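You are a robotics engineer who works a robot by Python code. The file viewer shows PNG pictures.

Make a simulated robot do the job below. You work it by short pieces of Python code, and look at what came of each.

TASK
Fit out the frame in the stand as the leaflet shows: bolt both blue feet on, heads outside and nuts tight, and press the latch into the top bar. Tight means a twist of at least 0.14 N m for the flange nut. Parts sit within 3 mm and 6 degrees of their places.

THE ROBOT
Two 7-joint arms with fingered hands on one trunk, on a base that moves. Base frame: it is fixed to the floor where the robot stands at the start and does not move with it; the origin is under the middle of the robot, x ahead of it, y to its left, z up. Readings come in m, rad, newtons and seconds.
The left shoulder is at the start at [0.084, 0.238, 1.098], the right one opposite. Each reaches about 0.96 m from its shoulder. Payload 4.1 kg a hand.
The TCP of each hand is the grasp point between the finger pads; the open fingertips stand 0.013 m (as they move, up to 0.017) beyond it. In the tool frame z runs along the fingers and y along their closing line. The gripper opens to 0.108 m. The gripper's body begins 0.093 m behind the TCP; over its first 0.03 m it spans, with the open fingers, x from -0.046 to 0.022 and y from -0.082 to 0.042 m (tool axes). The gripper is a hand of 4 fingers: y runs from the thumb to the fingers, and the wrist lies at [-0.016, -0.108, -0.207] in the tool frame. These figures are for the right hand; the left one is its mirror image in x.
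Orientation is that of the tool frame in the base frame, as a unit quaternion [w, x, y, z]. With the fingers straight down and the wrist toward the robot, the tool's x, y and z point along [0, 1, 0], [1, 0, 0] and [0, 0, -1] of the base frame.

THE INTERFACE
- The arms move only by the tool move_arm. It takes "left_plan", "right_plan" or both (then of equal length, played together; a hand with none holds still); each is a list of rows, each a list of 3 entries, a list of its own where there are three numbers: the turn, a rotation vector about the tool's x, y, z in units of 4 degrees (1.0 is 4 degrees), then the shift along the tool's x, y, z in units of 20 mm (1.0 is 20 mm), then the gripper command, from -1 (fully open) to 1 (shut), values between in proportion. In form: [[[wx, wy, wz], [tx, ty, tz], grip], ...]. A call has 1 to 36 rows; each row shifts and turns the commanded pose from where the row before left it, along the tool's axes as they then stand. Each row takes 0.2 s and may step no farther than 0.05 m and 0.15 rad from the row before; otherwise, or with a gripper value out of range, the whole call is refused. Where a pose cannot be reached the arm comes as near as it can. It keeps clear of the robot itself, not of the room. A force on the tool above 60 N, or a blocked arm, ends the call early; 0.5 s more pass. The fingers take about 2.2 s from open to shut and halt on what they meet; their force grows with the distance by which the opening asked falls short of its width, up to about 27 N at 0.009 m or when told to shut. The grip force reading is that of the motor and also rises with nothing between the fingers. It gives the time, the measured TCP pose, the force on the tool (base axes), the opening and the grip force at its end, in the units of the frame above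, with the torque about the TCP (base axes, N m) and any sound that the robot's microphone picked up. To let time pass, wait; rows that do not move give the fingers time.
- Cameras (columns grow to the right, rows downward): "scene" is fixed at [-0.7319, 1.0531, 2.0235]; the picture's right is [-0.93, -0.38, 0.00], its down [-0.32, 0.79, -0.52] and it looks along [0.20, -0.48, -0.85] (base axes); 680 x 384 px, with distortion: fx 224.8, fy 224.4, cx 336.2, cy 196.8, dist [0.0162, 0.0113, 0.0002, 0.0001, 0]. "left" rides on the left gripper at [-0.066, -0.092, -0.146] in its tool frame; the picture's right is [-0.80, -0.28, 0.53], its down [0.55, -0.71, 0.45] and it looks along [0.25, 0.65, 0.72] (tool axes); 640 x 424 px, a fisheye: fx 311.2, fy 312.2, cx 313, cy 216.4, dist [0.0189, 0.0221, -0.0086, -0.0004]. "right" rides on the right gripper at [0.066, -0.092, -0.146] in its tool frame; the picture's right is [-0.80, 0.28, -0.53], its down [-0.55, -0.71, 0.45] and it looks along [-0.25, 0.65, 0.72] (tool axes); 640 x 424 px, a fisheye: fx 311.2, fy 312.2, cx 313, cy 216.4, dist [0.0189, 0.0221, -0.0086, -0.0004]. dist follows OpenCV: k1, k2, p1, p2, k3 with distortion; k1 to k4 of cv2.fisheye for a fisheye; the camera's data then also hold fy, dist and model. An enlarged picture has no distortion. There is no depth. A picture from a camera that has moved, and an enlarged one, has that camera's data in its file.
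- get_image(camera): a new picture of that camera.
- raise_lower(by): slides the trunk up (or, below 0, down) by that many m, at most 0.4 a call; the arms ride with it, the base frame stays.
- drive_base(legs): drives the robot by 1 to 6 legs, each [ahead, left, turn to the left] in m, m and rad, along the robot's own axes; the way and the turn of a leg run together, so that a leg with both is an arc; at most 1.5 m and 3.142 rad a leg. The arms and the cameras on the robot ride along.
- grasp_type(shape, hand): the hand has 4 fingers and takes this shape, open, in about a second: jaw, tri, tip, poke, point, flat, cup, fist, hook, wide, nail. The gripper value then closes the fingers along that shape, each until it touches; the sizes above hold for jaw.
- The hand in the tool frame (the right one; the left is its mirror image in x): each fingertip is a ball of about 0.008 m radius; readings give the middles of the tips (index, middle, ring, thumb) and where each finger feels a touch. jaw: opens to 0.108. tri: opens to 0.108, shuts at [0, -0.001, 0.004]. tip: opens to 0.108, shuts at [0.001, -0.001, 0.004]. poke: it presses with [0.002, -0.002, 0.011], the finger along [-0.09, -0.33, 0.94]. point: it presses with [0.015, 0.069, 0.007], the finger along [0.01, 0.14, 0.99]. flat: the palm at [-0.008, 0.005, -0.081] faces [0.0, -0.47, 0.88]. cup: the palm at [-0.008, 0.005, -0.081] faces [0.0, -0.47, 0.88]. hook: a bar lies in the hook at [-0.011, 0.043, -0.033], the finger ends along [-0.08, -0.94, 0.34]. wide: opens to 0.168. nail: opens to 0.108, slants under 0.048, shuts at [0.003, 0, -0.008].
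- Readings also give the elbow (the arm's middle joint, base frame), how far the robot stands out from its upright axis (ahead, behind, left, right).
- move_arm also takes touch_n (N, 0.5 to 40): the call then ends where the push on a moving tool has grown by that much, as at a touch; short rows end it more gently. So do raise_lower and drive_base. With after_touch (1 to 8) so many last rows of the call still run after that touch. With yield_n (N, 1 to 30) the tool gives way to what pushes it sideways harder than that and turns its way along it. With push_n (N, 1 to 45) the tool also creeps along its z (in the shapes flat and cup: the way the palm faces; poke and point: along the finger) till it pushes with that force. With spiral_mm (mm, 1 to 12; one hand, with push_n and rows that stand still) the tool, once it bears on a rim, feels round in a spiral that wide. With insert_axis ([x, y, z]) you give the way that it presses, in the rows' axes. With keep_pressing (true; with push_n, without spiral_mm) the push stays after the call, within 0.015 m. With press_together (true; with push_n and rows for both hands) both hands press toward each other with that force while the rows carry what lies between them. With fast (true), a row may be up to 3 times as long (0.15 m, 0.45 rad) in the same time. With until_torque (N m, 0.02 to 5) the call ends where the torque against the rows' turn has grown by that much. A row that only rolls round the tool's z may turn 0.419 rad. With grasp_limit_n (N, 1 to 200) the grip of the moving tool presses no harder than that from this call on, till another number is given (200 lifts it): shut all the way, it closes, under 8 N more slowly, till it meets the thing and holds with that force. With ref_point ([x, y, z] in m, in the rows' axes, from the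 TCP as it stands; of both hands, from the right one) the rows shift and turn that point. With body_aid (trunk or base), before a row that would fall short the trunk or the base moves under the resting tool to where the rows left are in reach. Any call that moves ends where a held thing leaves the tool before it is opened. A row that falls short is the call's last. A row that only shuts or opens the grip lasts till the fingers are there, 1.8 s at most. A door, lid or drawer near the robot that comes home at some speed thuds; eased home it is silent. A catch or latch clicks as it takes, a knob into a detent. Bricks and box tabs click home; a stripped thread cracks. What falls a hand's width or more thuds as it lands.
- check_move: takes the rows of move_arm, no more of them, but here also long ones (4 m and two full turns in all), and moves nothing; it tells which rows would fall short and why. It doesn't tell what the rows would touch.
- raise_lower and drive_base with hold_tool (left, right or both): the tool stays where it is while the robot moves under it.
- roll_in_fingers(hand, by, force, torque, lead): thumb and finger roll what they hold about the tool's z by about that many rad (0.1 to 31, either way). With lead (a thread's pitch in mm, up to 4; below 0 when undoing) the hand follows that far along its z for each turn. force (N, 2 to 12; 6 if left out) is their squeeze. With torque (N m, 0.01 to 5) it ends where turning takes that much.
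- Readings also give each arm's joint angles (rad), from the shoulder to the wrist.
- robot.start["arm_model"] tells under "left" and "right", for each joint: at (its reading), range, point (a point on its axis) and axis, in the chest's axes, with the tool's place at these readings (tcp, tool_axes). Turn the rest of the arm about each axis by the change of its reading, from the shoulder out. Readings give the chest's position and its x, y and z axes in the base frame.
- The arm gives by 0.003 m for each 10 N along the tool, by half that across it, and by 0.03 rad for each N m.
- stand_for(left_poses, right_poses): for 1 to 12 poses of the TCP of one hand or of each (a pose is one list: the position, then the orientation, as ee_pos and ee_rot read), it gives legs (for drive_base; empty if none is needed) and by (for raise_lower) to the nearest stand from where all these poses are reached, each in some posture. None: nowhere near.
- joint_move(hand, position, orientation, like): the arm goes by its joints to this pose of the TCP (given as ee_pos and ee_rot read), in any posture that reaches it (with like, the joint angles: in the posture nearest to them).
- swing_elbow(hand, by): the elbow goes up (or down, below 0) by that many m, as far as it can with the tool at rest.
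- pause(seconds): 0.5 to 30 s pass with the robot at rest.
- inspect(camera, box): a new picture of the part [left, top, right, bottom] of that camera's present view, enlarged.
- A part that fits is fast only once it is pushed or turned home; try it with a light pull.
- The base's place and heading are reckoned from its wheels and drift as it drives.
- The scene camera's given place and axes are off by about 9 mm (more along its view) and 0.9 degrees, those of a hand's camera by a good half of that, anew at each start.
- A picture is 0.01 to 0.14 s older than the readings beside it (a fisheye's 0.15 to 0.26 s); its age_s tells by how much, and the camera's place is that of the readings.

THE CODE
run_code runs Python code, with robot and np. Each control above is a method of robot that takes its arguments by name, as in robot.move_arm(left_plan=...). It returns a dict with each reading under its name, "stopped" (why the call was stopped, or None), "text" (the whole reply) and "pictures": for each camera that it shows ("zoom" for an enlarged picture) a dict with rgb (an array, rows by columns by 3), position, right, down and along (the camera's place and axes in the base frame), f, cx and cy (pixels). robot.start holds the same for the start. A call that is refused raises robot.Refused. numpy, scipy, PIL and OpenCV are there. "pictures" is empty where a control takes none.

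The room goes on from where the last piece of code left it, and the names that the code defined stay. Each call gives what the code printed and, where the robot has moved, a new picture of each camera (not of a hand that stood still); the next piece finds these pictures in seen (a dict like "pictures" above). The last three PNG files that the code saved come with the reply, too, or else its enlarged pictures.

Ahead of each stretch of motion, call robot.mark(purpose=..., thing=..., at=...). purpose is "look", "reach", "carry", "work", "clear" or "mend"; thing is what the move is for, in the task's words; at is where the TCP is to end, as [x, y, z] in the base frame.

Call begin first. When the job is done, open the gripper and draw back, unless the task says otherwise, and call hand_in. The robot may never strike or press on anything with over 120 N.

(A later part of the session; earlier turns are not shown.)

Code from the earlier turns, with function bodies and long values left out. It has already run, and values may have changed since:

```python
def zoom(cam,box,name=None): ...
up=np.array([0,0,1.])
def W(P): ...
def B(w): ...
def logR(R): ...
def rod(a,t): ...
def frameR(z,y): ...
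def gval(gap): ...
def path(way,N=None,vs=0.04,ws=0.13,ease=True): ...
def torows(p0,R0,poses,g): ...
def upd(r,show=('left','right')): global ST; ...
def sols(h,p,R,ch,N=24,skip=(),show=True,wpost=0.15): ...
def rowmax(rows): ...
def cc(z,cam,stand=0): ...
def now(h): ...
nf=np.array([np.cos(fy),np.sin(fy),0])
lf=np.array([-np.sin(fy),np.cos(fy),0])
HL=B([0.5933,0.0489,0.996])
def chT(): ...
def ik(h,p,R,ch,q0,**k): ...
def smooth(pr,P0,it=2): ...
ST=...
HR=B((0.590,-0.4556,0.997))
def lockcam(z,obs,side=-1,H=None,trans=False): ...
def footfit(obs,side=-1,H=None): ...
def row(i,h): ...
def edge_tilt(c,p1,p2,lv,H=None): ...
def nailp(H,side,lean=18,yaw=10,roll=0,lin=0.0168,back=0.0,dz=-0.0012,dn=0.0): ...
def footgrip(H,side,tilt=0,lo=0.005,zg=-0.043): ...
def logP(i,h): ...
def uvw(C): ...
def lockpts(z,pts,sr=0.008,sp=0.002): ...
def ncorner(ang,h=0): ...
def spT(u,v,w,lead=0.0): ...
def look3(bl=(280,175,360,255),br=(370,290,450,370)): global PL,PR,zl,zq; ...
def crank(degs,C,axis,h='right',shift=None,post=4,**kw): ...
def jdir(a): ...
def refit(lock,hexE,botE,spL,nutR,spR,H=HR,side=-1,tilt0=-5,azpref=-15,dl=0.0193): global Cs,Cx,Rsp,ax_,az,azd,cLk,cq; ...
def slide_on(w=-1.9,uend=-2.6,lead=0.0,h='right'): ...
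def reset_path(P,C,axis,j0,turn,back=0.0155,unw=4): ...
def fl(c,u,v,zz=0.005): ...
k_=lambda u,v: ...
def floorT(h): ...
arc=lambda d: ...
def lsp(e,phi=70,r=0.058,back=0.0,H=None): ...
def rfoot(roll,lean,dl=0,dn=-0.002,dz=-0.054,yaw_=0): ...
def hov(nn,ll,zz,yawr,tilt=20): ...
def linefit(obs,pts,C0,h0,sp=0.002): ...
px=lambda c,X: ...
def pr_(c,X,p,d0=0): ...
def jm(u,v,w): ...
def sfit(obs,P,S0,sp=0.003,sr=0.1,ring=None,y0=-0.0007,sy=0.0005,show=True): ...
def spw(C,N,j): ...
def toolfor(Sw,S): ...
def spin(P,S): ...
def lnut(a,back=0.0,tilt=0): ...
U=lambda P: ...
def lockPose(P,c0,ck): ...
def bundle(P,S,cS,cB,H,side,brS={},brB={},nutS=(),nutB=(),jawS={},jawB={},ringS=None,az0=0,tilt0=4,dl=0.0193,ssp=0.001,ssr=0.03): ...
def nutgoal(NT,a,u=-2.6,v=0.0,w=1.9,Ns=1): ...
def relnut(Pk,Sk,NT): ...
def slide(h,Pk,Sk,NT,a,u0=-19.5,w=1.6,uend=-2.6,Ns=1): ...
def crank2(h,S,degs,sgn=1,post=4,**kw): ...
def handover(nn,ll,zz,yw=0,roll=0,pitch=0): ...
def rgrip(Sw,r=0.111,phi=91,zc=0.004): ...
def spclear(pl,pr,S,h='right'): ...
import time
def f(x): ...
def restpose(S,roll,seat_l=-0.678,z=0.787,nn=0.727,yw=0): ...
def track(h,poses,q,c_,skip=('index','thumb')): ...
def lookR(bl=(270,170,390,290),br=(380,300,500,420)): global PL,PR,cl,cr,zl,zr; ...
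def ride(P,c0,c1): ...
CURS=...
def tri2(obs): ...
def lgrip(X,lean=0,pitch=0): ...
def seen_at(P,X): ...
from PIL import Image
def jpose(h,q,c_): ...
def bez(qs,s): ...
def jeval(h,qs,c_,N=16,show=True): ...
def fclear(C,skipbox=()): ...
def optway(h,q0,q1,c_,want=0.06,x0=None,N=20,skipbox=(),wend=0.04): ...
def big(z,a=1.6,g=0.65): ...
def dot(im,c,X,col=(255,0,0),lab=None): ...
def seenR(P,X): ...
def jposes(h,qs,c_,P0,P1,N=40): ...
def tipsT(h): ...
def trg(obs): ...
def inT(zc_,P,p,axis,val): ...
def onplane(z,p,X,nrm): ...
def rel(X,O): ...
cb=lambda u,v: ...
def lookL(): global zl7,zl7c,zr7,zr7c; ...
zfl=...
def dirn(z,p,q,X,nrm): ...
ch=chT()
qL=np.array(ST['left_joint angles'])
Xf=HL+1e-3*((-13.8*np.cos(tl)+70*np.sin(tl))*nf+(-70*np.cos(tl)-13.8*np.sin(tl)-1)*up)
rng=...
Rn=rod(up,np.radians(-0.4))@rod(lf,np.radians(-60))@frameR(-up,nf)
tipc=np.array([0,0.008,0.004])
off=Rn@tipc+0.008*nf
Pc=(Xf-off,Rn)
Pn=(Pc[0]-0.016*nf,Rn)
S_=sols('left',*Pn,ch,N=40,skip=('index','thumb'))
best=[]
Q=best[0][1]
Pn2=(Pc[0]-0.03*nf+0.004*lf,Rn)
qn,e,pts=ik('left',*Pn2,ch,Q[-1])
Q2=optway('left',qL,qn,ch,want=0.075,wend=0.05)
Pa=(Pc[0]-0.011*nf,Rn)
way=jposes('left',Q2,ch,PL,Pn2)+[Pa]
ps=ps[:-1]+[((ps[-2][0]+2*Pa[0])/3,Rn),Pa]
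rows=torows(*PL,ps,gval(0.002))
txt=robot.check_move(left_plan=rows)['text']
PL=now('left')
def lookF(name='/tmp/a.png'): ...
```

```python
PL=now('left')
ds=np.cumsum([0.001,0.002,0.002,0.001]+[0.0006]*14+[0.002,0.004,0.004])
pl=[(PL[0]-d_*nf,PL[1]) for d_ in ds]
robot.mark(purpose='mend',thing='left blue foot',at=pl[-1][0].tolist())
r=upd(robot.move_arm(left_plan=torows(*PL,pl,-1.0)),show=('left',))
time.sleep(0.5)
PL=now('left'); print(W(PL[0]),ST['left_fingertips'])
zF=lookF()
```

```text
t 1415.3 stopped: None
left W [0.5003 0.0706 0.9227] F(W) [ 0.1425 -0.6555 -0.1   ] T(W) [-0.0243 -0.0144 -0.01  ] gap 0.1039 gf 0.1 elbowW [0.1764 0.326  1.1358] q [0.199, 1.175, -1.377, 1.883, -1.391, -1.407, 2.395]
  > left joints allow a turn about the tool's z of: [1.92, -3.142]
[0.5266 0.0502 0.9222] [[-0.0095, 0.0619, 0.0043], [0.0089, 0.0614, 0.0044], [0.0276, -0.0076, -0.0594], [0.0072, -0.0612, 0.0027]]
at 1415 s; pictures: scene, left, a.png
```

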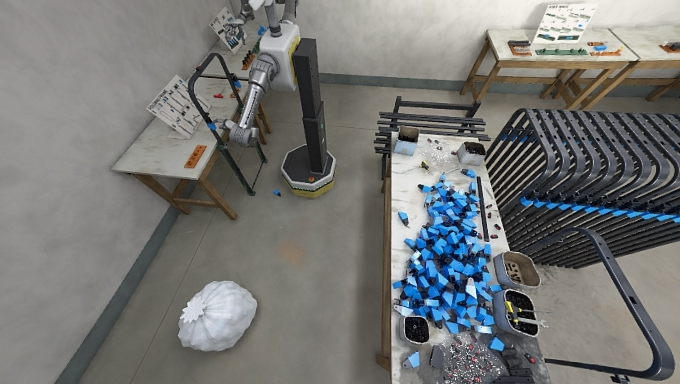

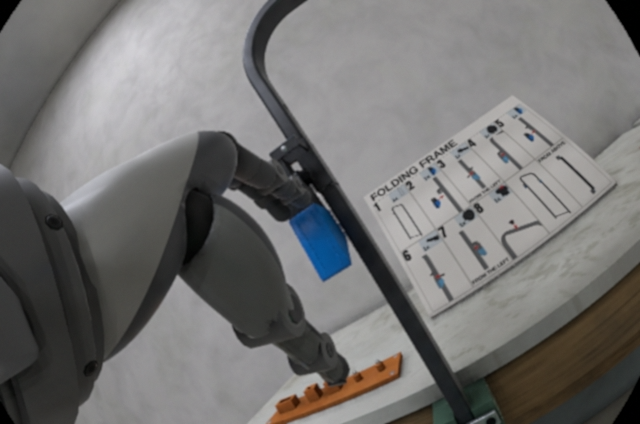

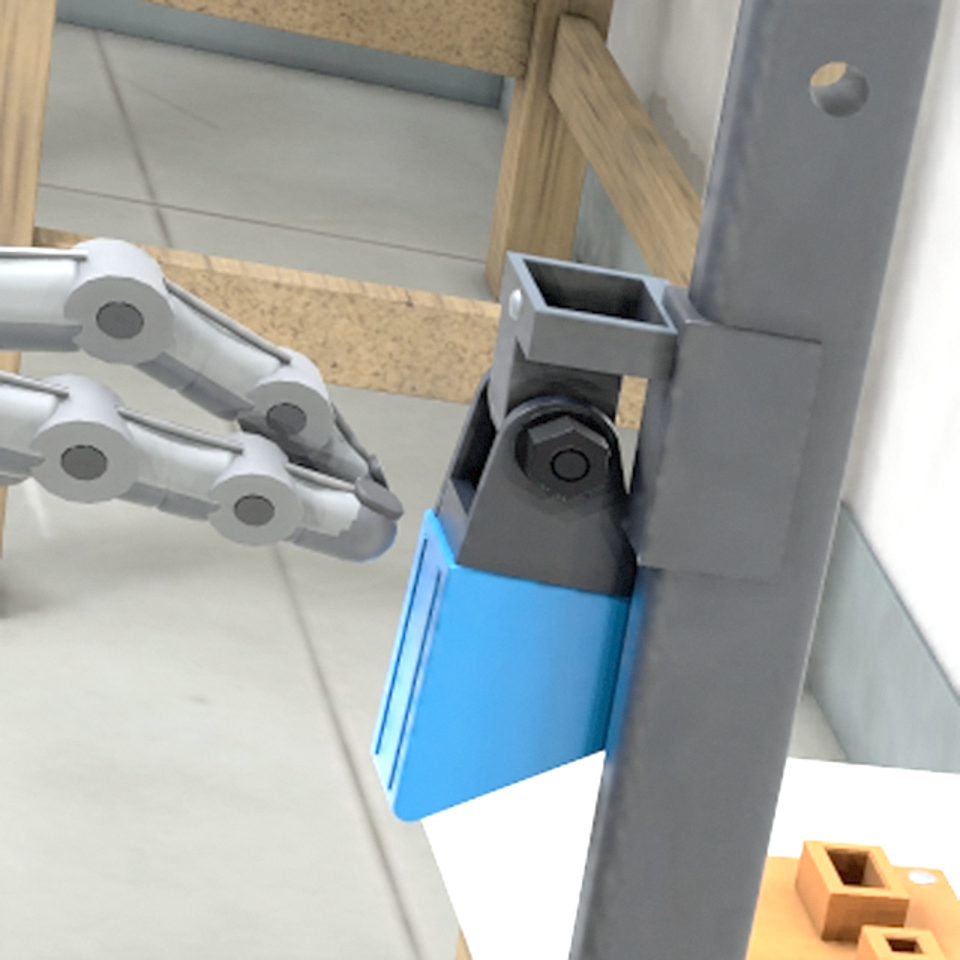

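```python
z1=cc(zF,'right',CURS)
z1=lockcam(z1,{'b':(534,311),'bb':(526,359),'a':(509,252),'stfi':(691,320),'sbfi':(648,567),'db':(667,380)},side=1,H=HL)
_=footfit([(z1,'ti',(454,563),1),(z1,'to',(427,509),1),(z1,'bi',(396,823),1.5),(z1,'bo',(370,760),1.5),(z1,'ne',(570,465),1.5)],side=1,H=HL)
v=dirn(z1,(441,571),(390,790),HL-0.007*lf,lf); print('left rib',v,np.degrees(np.arctan2(v[0],-v[2])))
def blueedge(z):
    im=z['rgb'].astype(int); m=(im[...,2]-im[...,0]>60); ys=np.arange(360,490); xs=np.array([np.argmax(m[y,200:])+200 for y in ys]); return np.polyfit(ys,xs,1)
print(blueedge(zfl),blueedge(zF),np.degrees(np.arctan(blueedge(zfl)[0])),np.degrees(np.arctan(blueedge(zF)[0])))
A=Image.fromarray(big(zfl,3,0.6)).crop((480,370,660,550)).resize((540,540),Image.BICUBIC); B_=Image.fromarray(big(zF,3,0.6)).crop((480,370,660,550)).resize((540,540),Image.BICUBIC)
Image.fromarray(np.hstack([np.array(A),np.array(B_)])).save('/tmp/a.png')
```

```text
res [0.36 0.44 0.3  0.9  0.99 0.84] rot [-0.06  0.11  0.02] shift [ 0.7  1.3 -0.8]
res [0.2 0.1 0.3 0.2 0.2] shift [ 0.  -0.5 -1.4] tilt(+ to leg) -3.6 swing -1.4 yaw 0.8 head end [-0.3 19.5 -1.9]
left rib [ -3.   -0.  -48.6] -3.532294583890887
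[ -0.2436 364.1098] [ -0.2292 361.6791] -13.688843240974947 -12.90811797667072
at 1415 s; pictures: a.png
```

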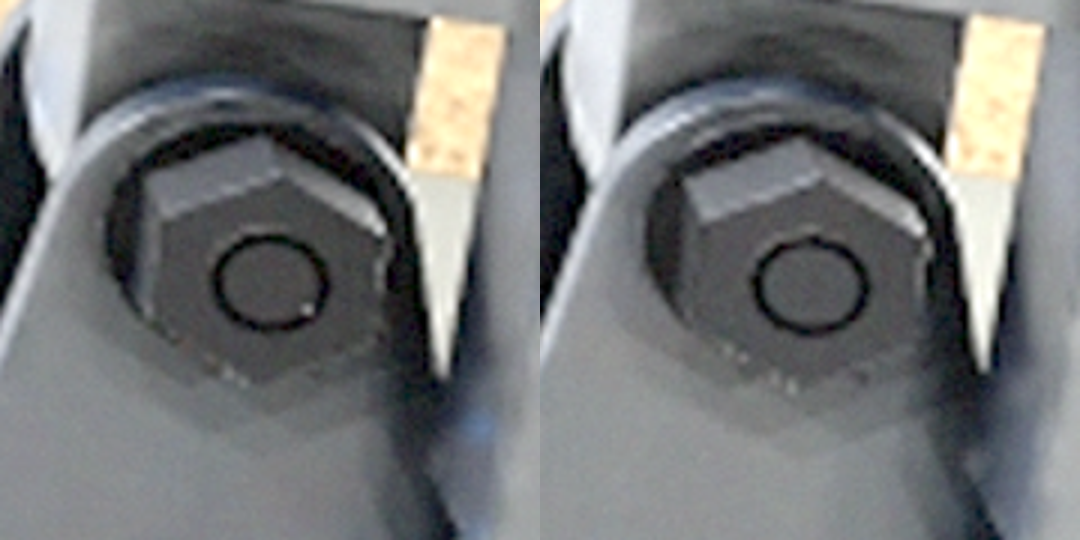

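```python
PL=now('left'); Pe=(B([0.44,0.12,0.91]),PL[1])
ps=smooth(path([PL,(PL[0]-0.03*nf,PL[1]),Pe],vs=0.03),PL,1)
rows=torows(*PL,ps,-1.0); txt=robot.check_move(left_plan=rows)['text']; print(txt)
if txt.startswith('every row'):
    robot.mark(purpose='clear',thing='left blue foot',at=Pe[0].tolist())
    r=upd(robot.move_arm(left_plan=rows))
    time.sleep(1.0)
    zF2=lookF(); print(np.degrees(np.arctan(blueedge(zF2)[0])))
    zfr3=zoom('right',[185,270,280,365]); Image.fromarray(big(zfr3,1.8,0.6)).save('/tmp/b.png')
    zr8=zoom('right',[205,60,245,100]); Image.fromarray(big(zr8,1.8,0.6)).save('/tmp/c.png')
```

```text
every row is in reach
left fingertips at the last pose, as now bent (base frame): [[0.401, 0.235, 0.961], [0.395, 0.253, 0.96], [0.305, 0.248, 0.931], [0.336, 0.235, 0.855]]
t 1417.0 stopped: None
left W [0.4119 0.1388 0.909 ] F(W) [-0.0969  0.0247 -0.5   ] T(W) [-0.0095  0.0437 -0.01  ] gap 0.1039 gf 0.0 elbowW [0.1324 0.3501 1.1826] q [0.063, 1.307, -1.454, 1.845, -1.524, -1.548, 2.597]
right W [ 0.5353 -0.5688  1.1901] F(W) [-0.7999  0.1007  0.6   ] T(W) [ 0.0169 -0.0146 -0.03  ] gap 0.1047 gf 0.1 elbowW [ 0.1486 -0.8614  1.3823] q [0.529, 1.733, -0.473, 2.082, 2.613, -0.642, -0.721]
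  > left joints allow a turn about the tool's z of: [2.269, -3.316]
-12.939187175924735
at 1417 s; pictures: scene, left, a.png, b.png, c.png
```

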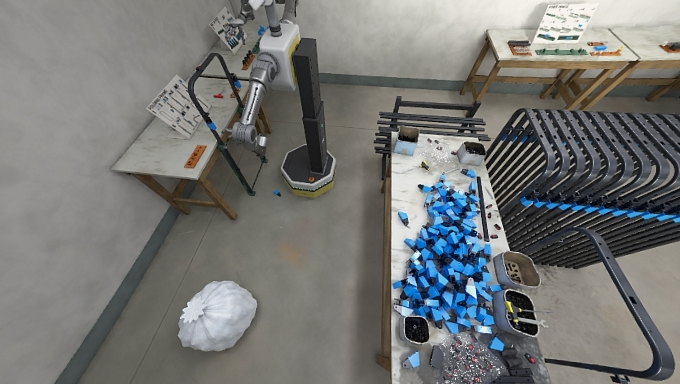

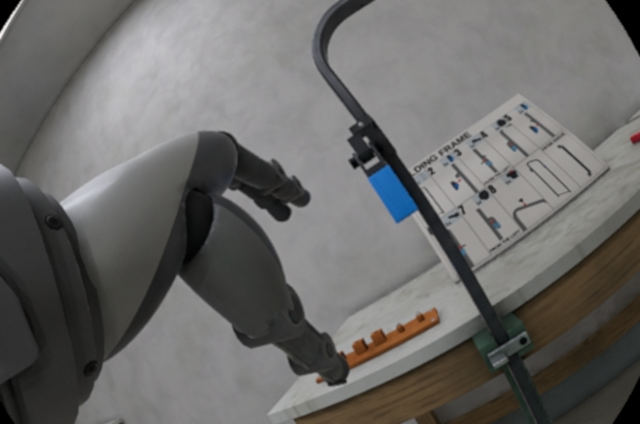

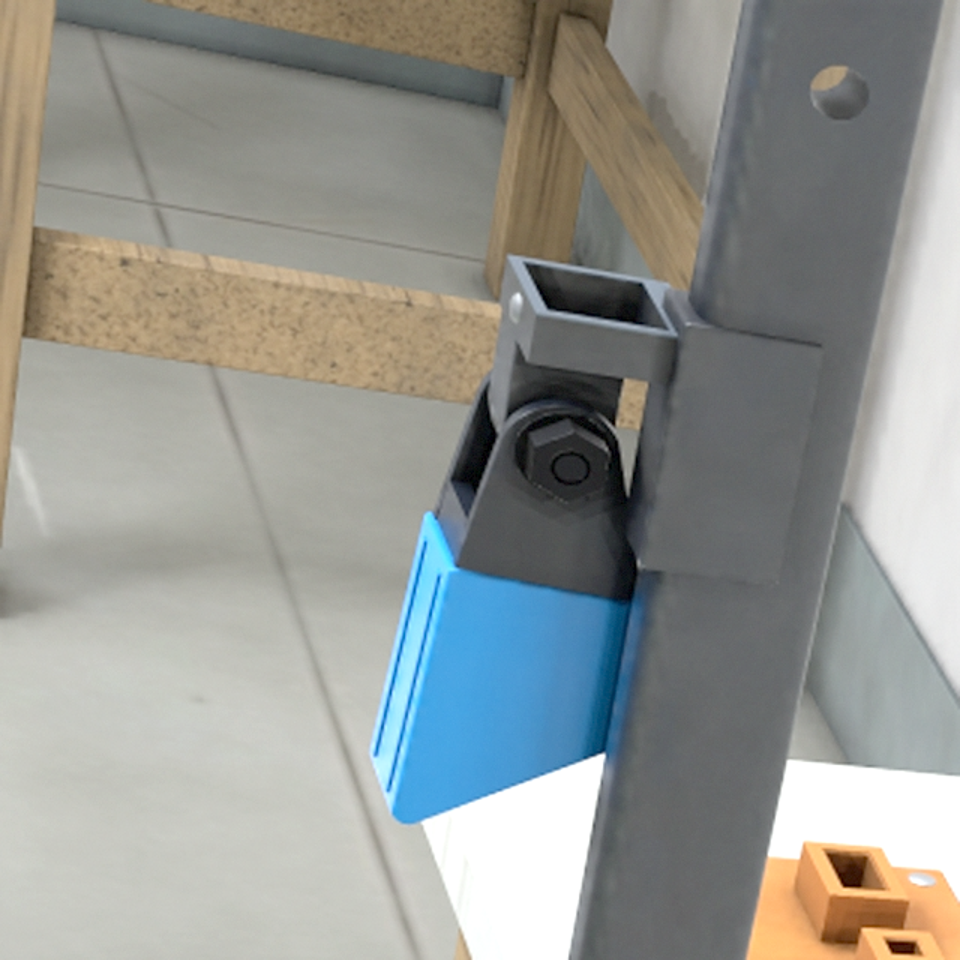

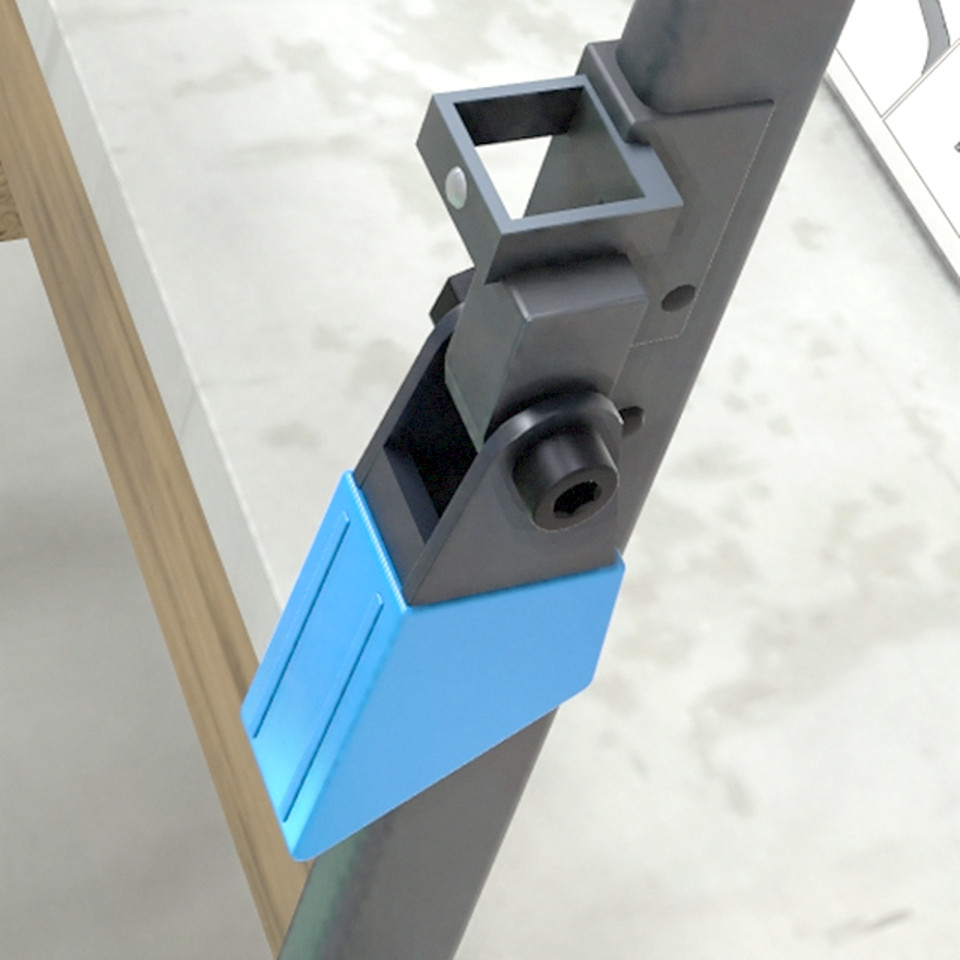

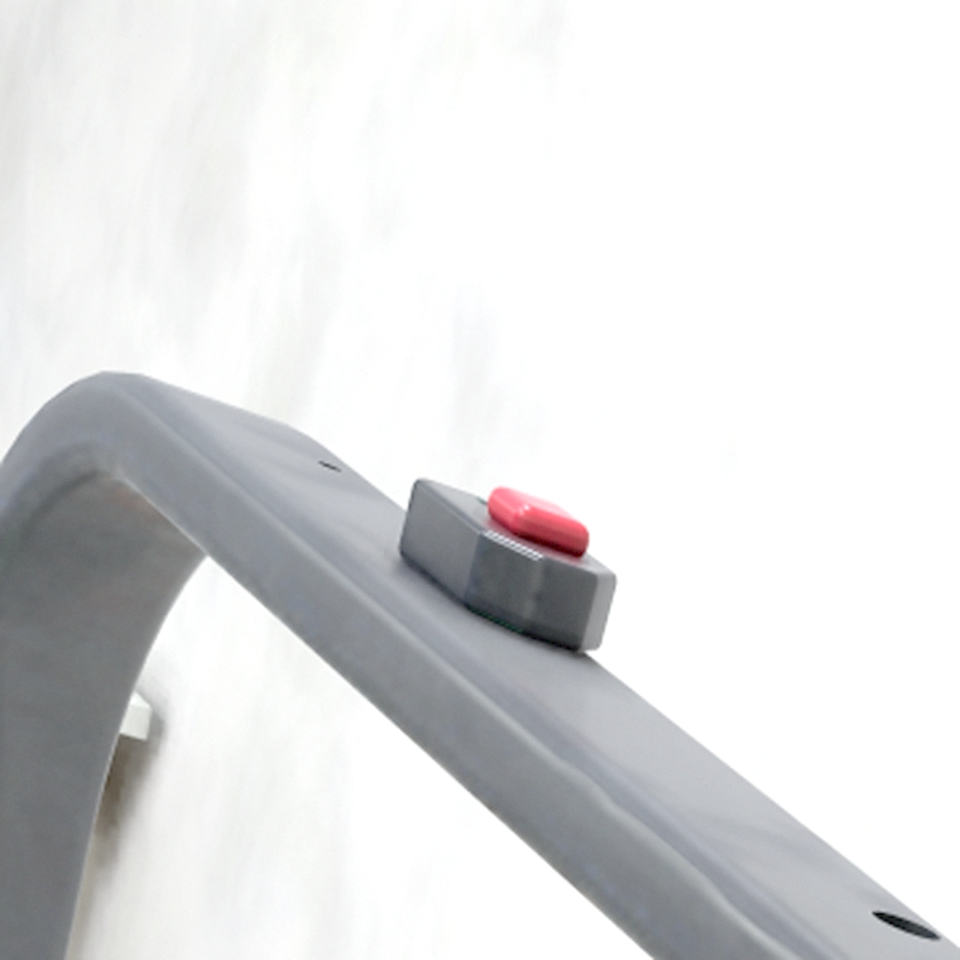

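```python
z4=cc(zfr3,'right',CURS)
z4=lockcam(z4,{'b':(433,95),'bb':(415,144),'a':(501,234),'ab':(482,284),'c':(683,204),'stb':(773,100),'stfi':(588,43),'sh':(678,298),'kf':(527,321),'kb':(646,294)},side=-1,H=HR)
_=footfit([(z4,'ti',(347,470),1),(z4,'to',(409,610),1),(z4,'bi',(238,715),1.5),(z4,'bo',(296,864),1.5),(z4,'he',(578,499),1.5)],side=-1,H=HR)
v=dirn(z4,(382,602),(287,821),HR-0.007*lf,lf); print('right rib',v,np.degrees(np.arctan2(v[0],-v[2])))
zz=zoom('left',[330,115,440,225]); Image.fromarray(big(zz,2.2,0.6)).save('/tmp/a.png')
zs=zoom('scene',[130,30,330,230]); Image.fromarray(big(zs,1.2,0.85)).save('/tmp/b.png')
```

```text
res [0.23 0.44 0.45 0.52 0.09 0.33 0.32 0.21 0.19 0.57] rot [0.19 0.12 0.15] shift [ 1.9 -0.1 -0.4]
res [0.2 0.1 0.3 0.3 0. ] shift [-0.3 -0.9 -0.7] tilt(+ to leg) -3.9 swing 0.3 yaw 1.3 head end [  0.2 -20.9  -0.8]
right rib [ -2.8   0.  -49.2] -3.257221940666956
at 1417 s; pictures: a.png, b.png
```

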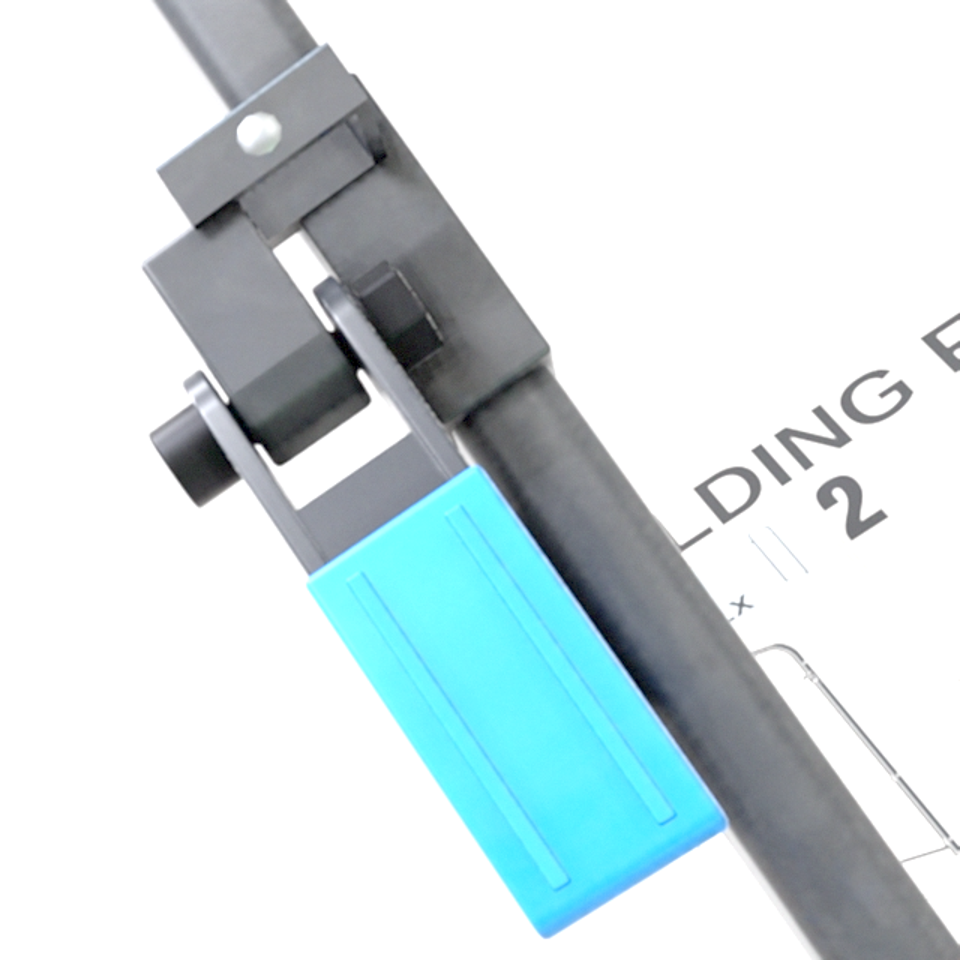

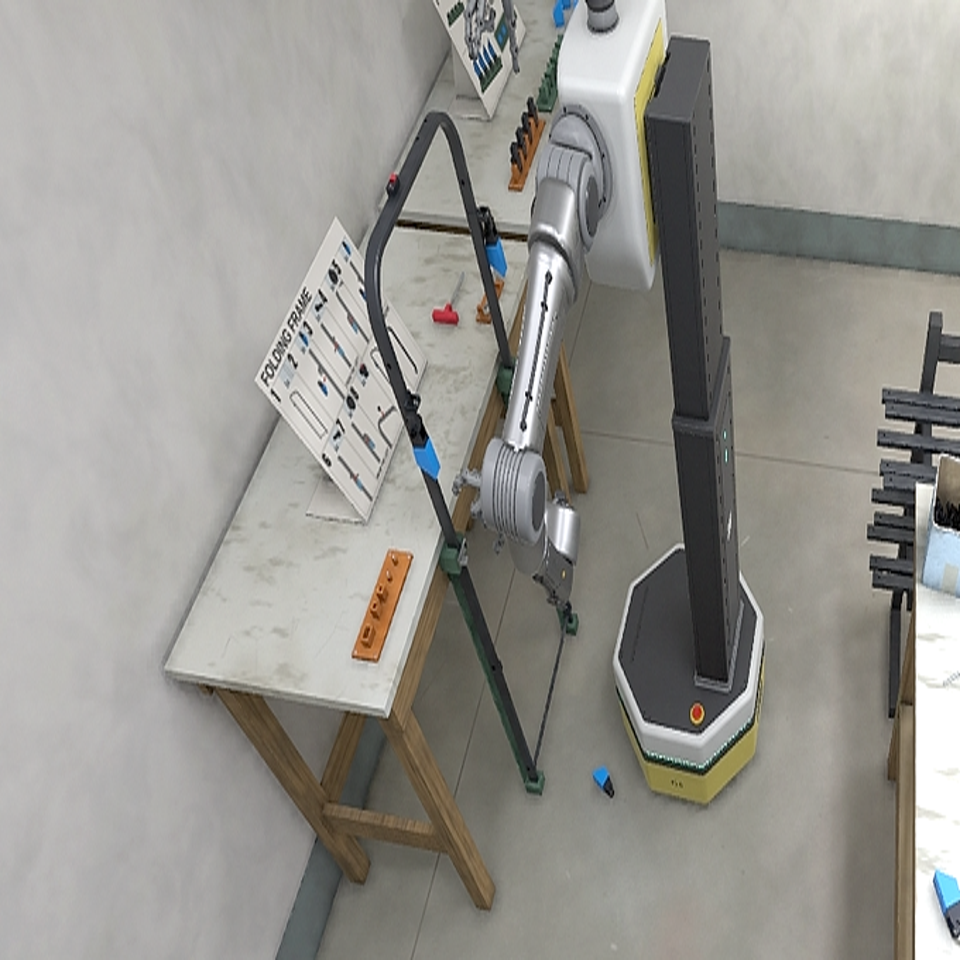

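```python
a=robot.start['pictures']['scene']['rgb']; b=robot.get_image(camera='scene')['pictures']['scene']['rgb']
Image.fromarray(np.vstack([a,b])).resize((1224,1382),Image.BICUBIC).save('/tmp/a.png')
```

```text
at 1417 s; pictures: a.png
```

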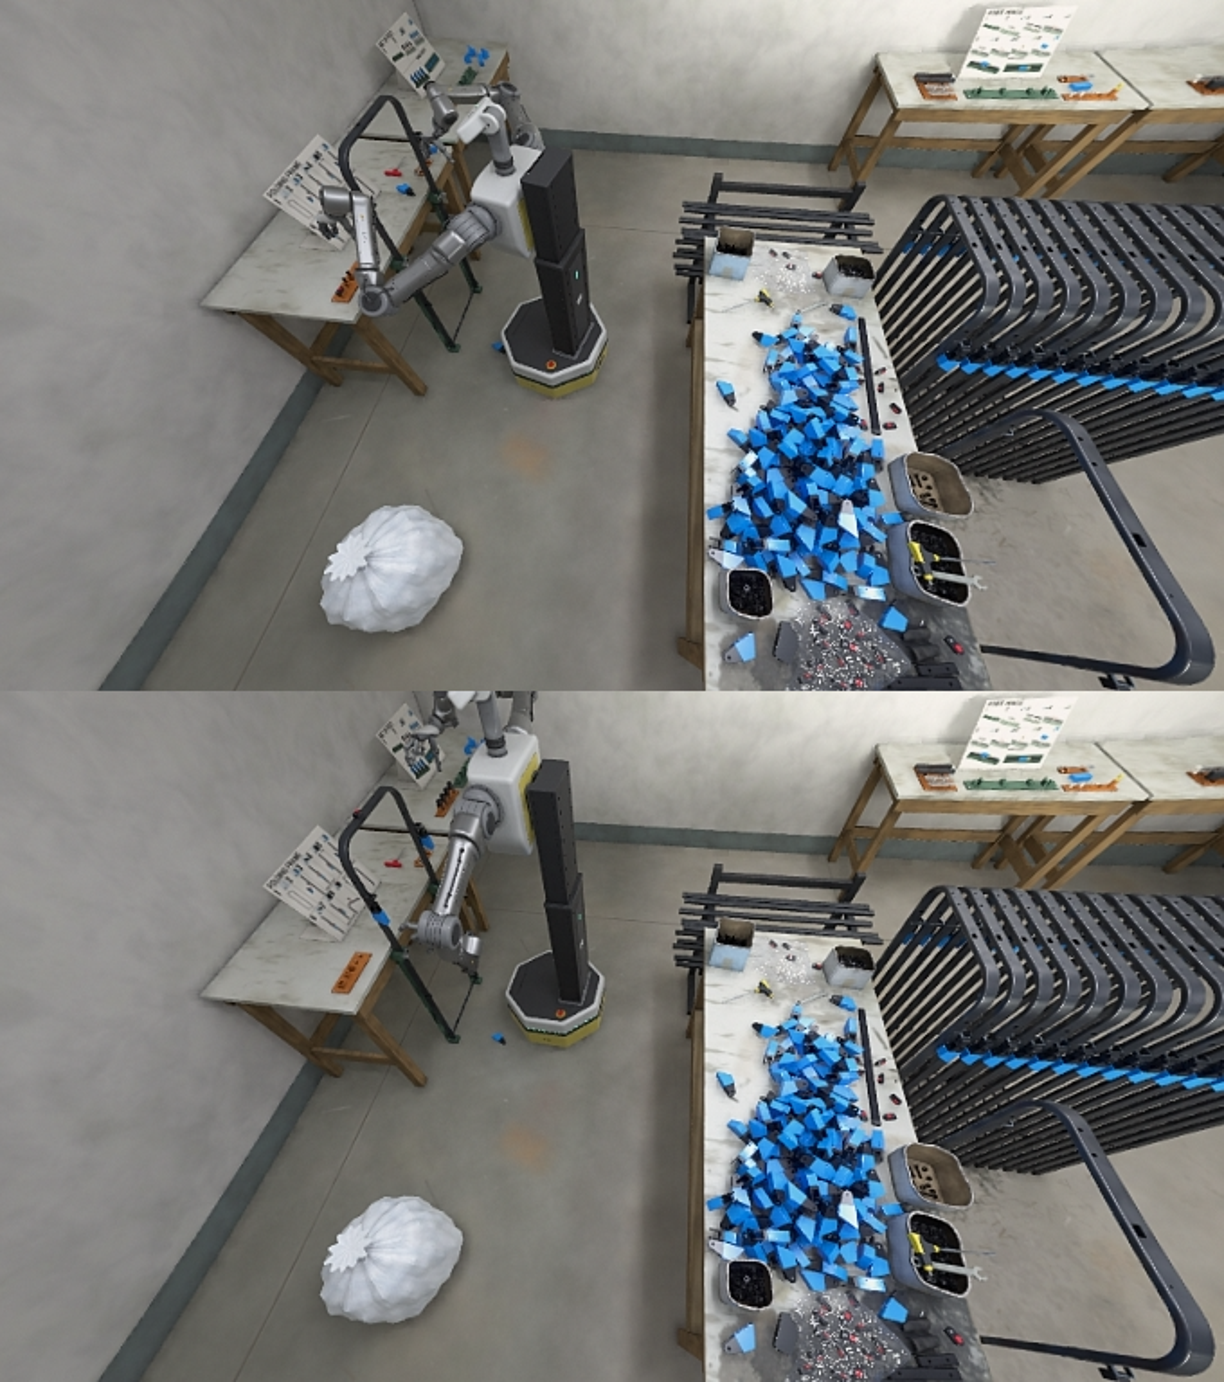

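Request:
hand_in()

```text
Handed in.
```

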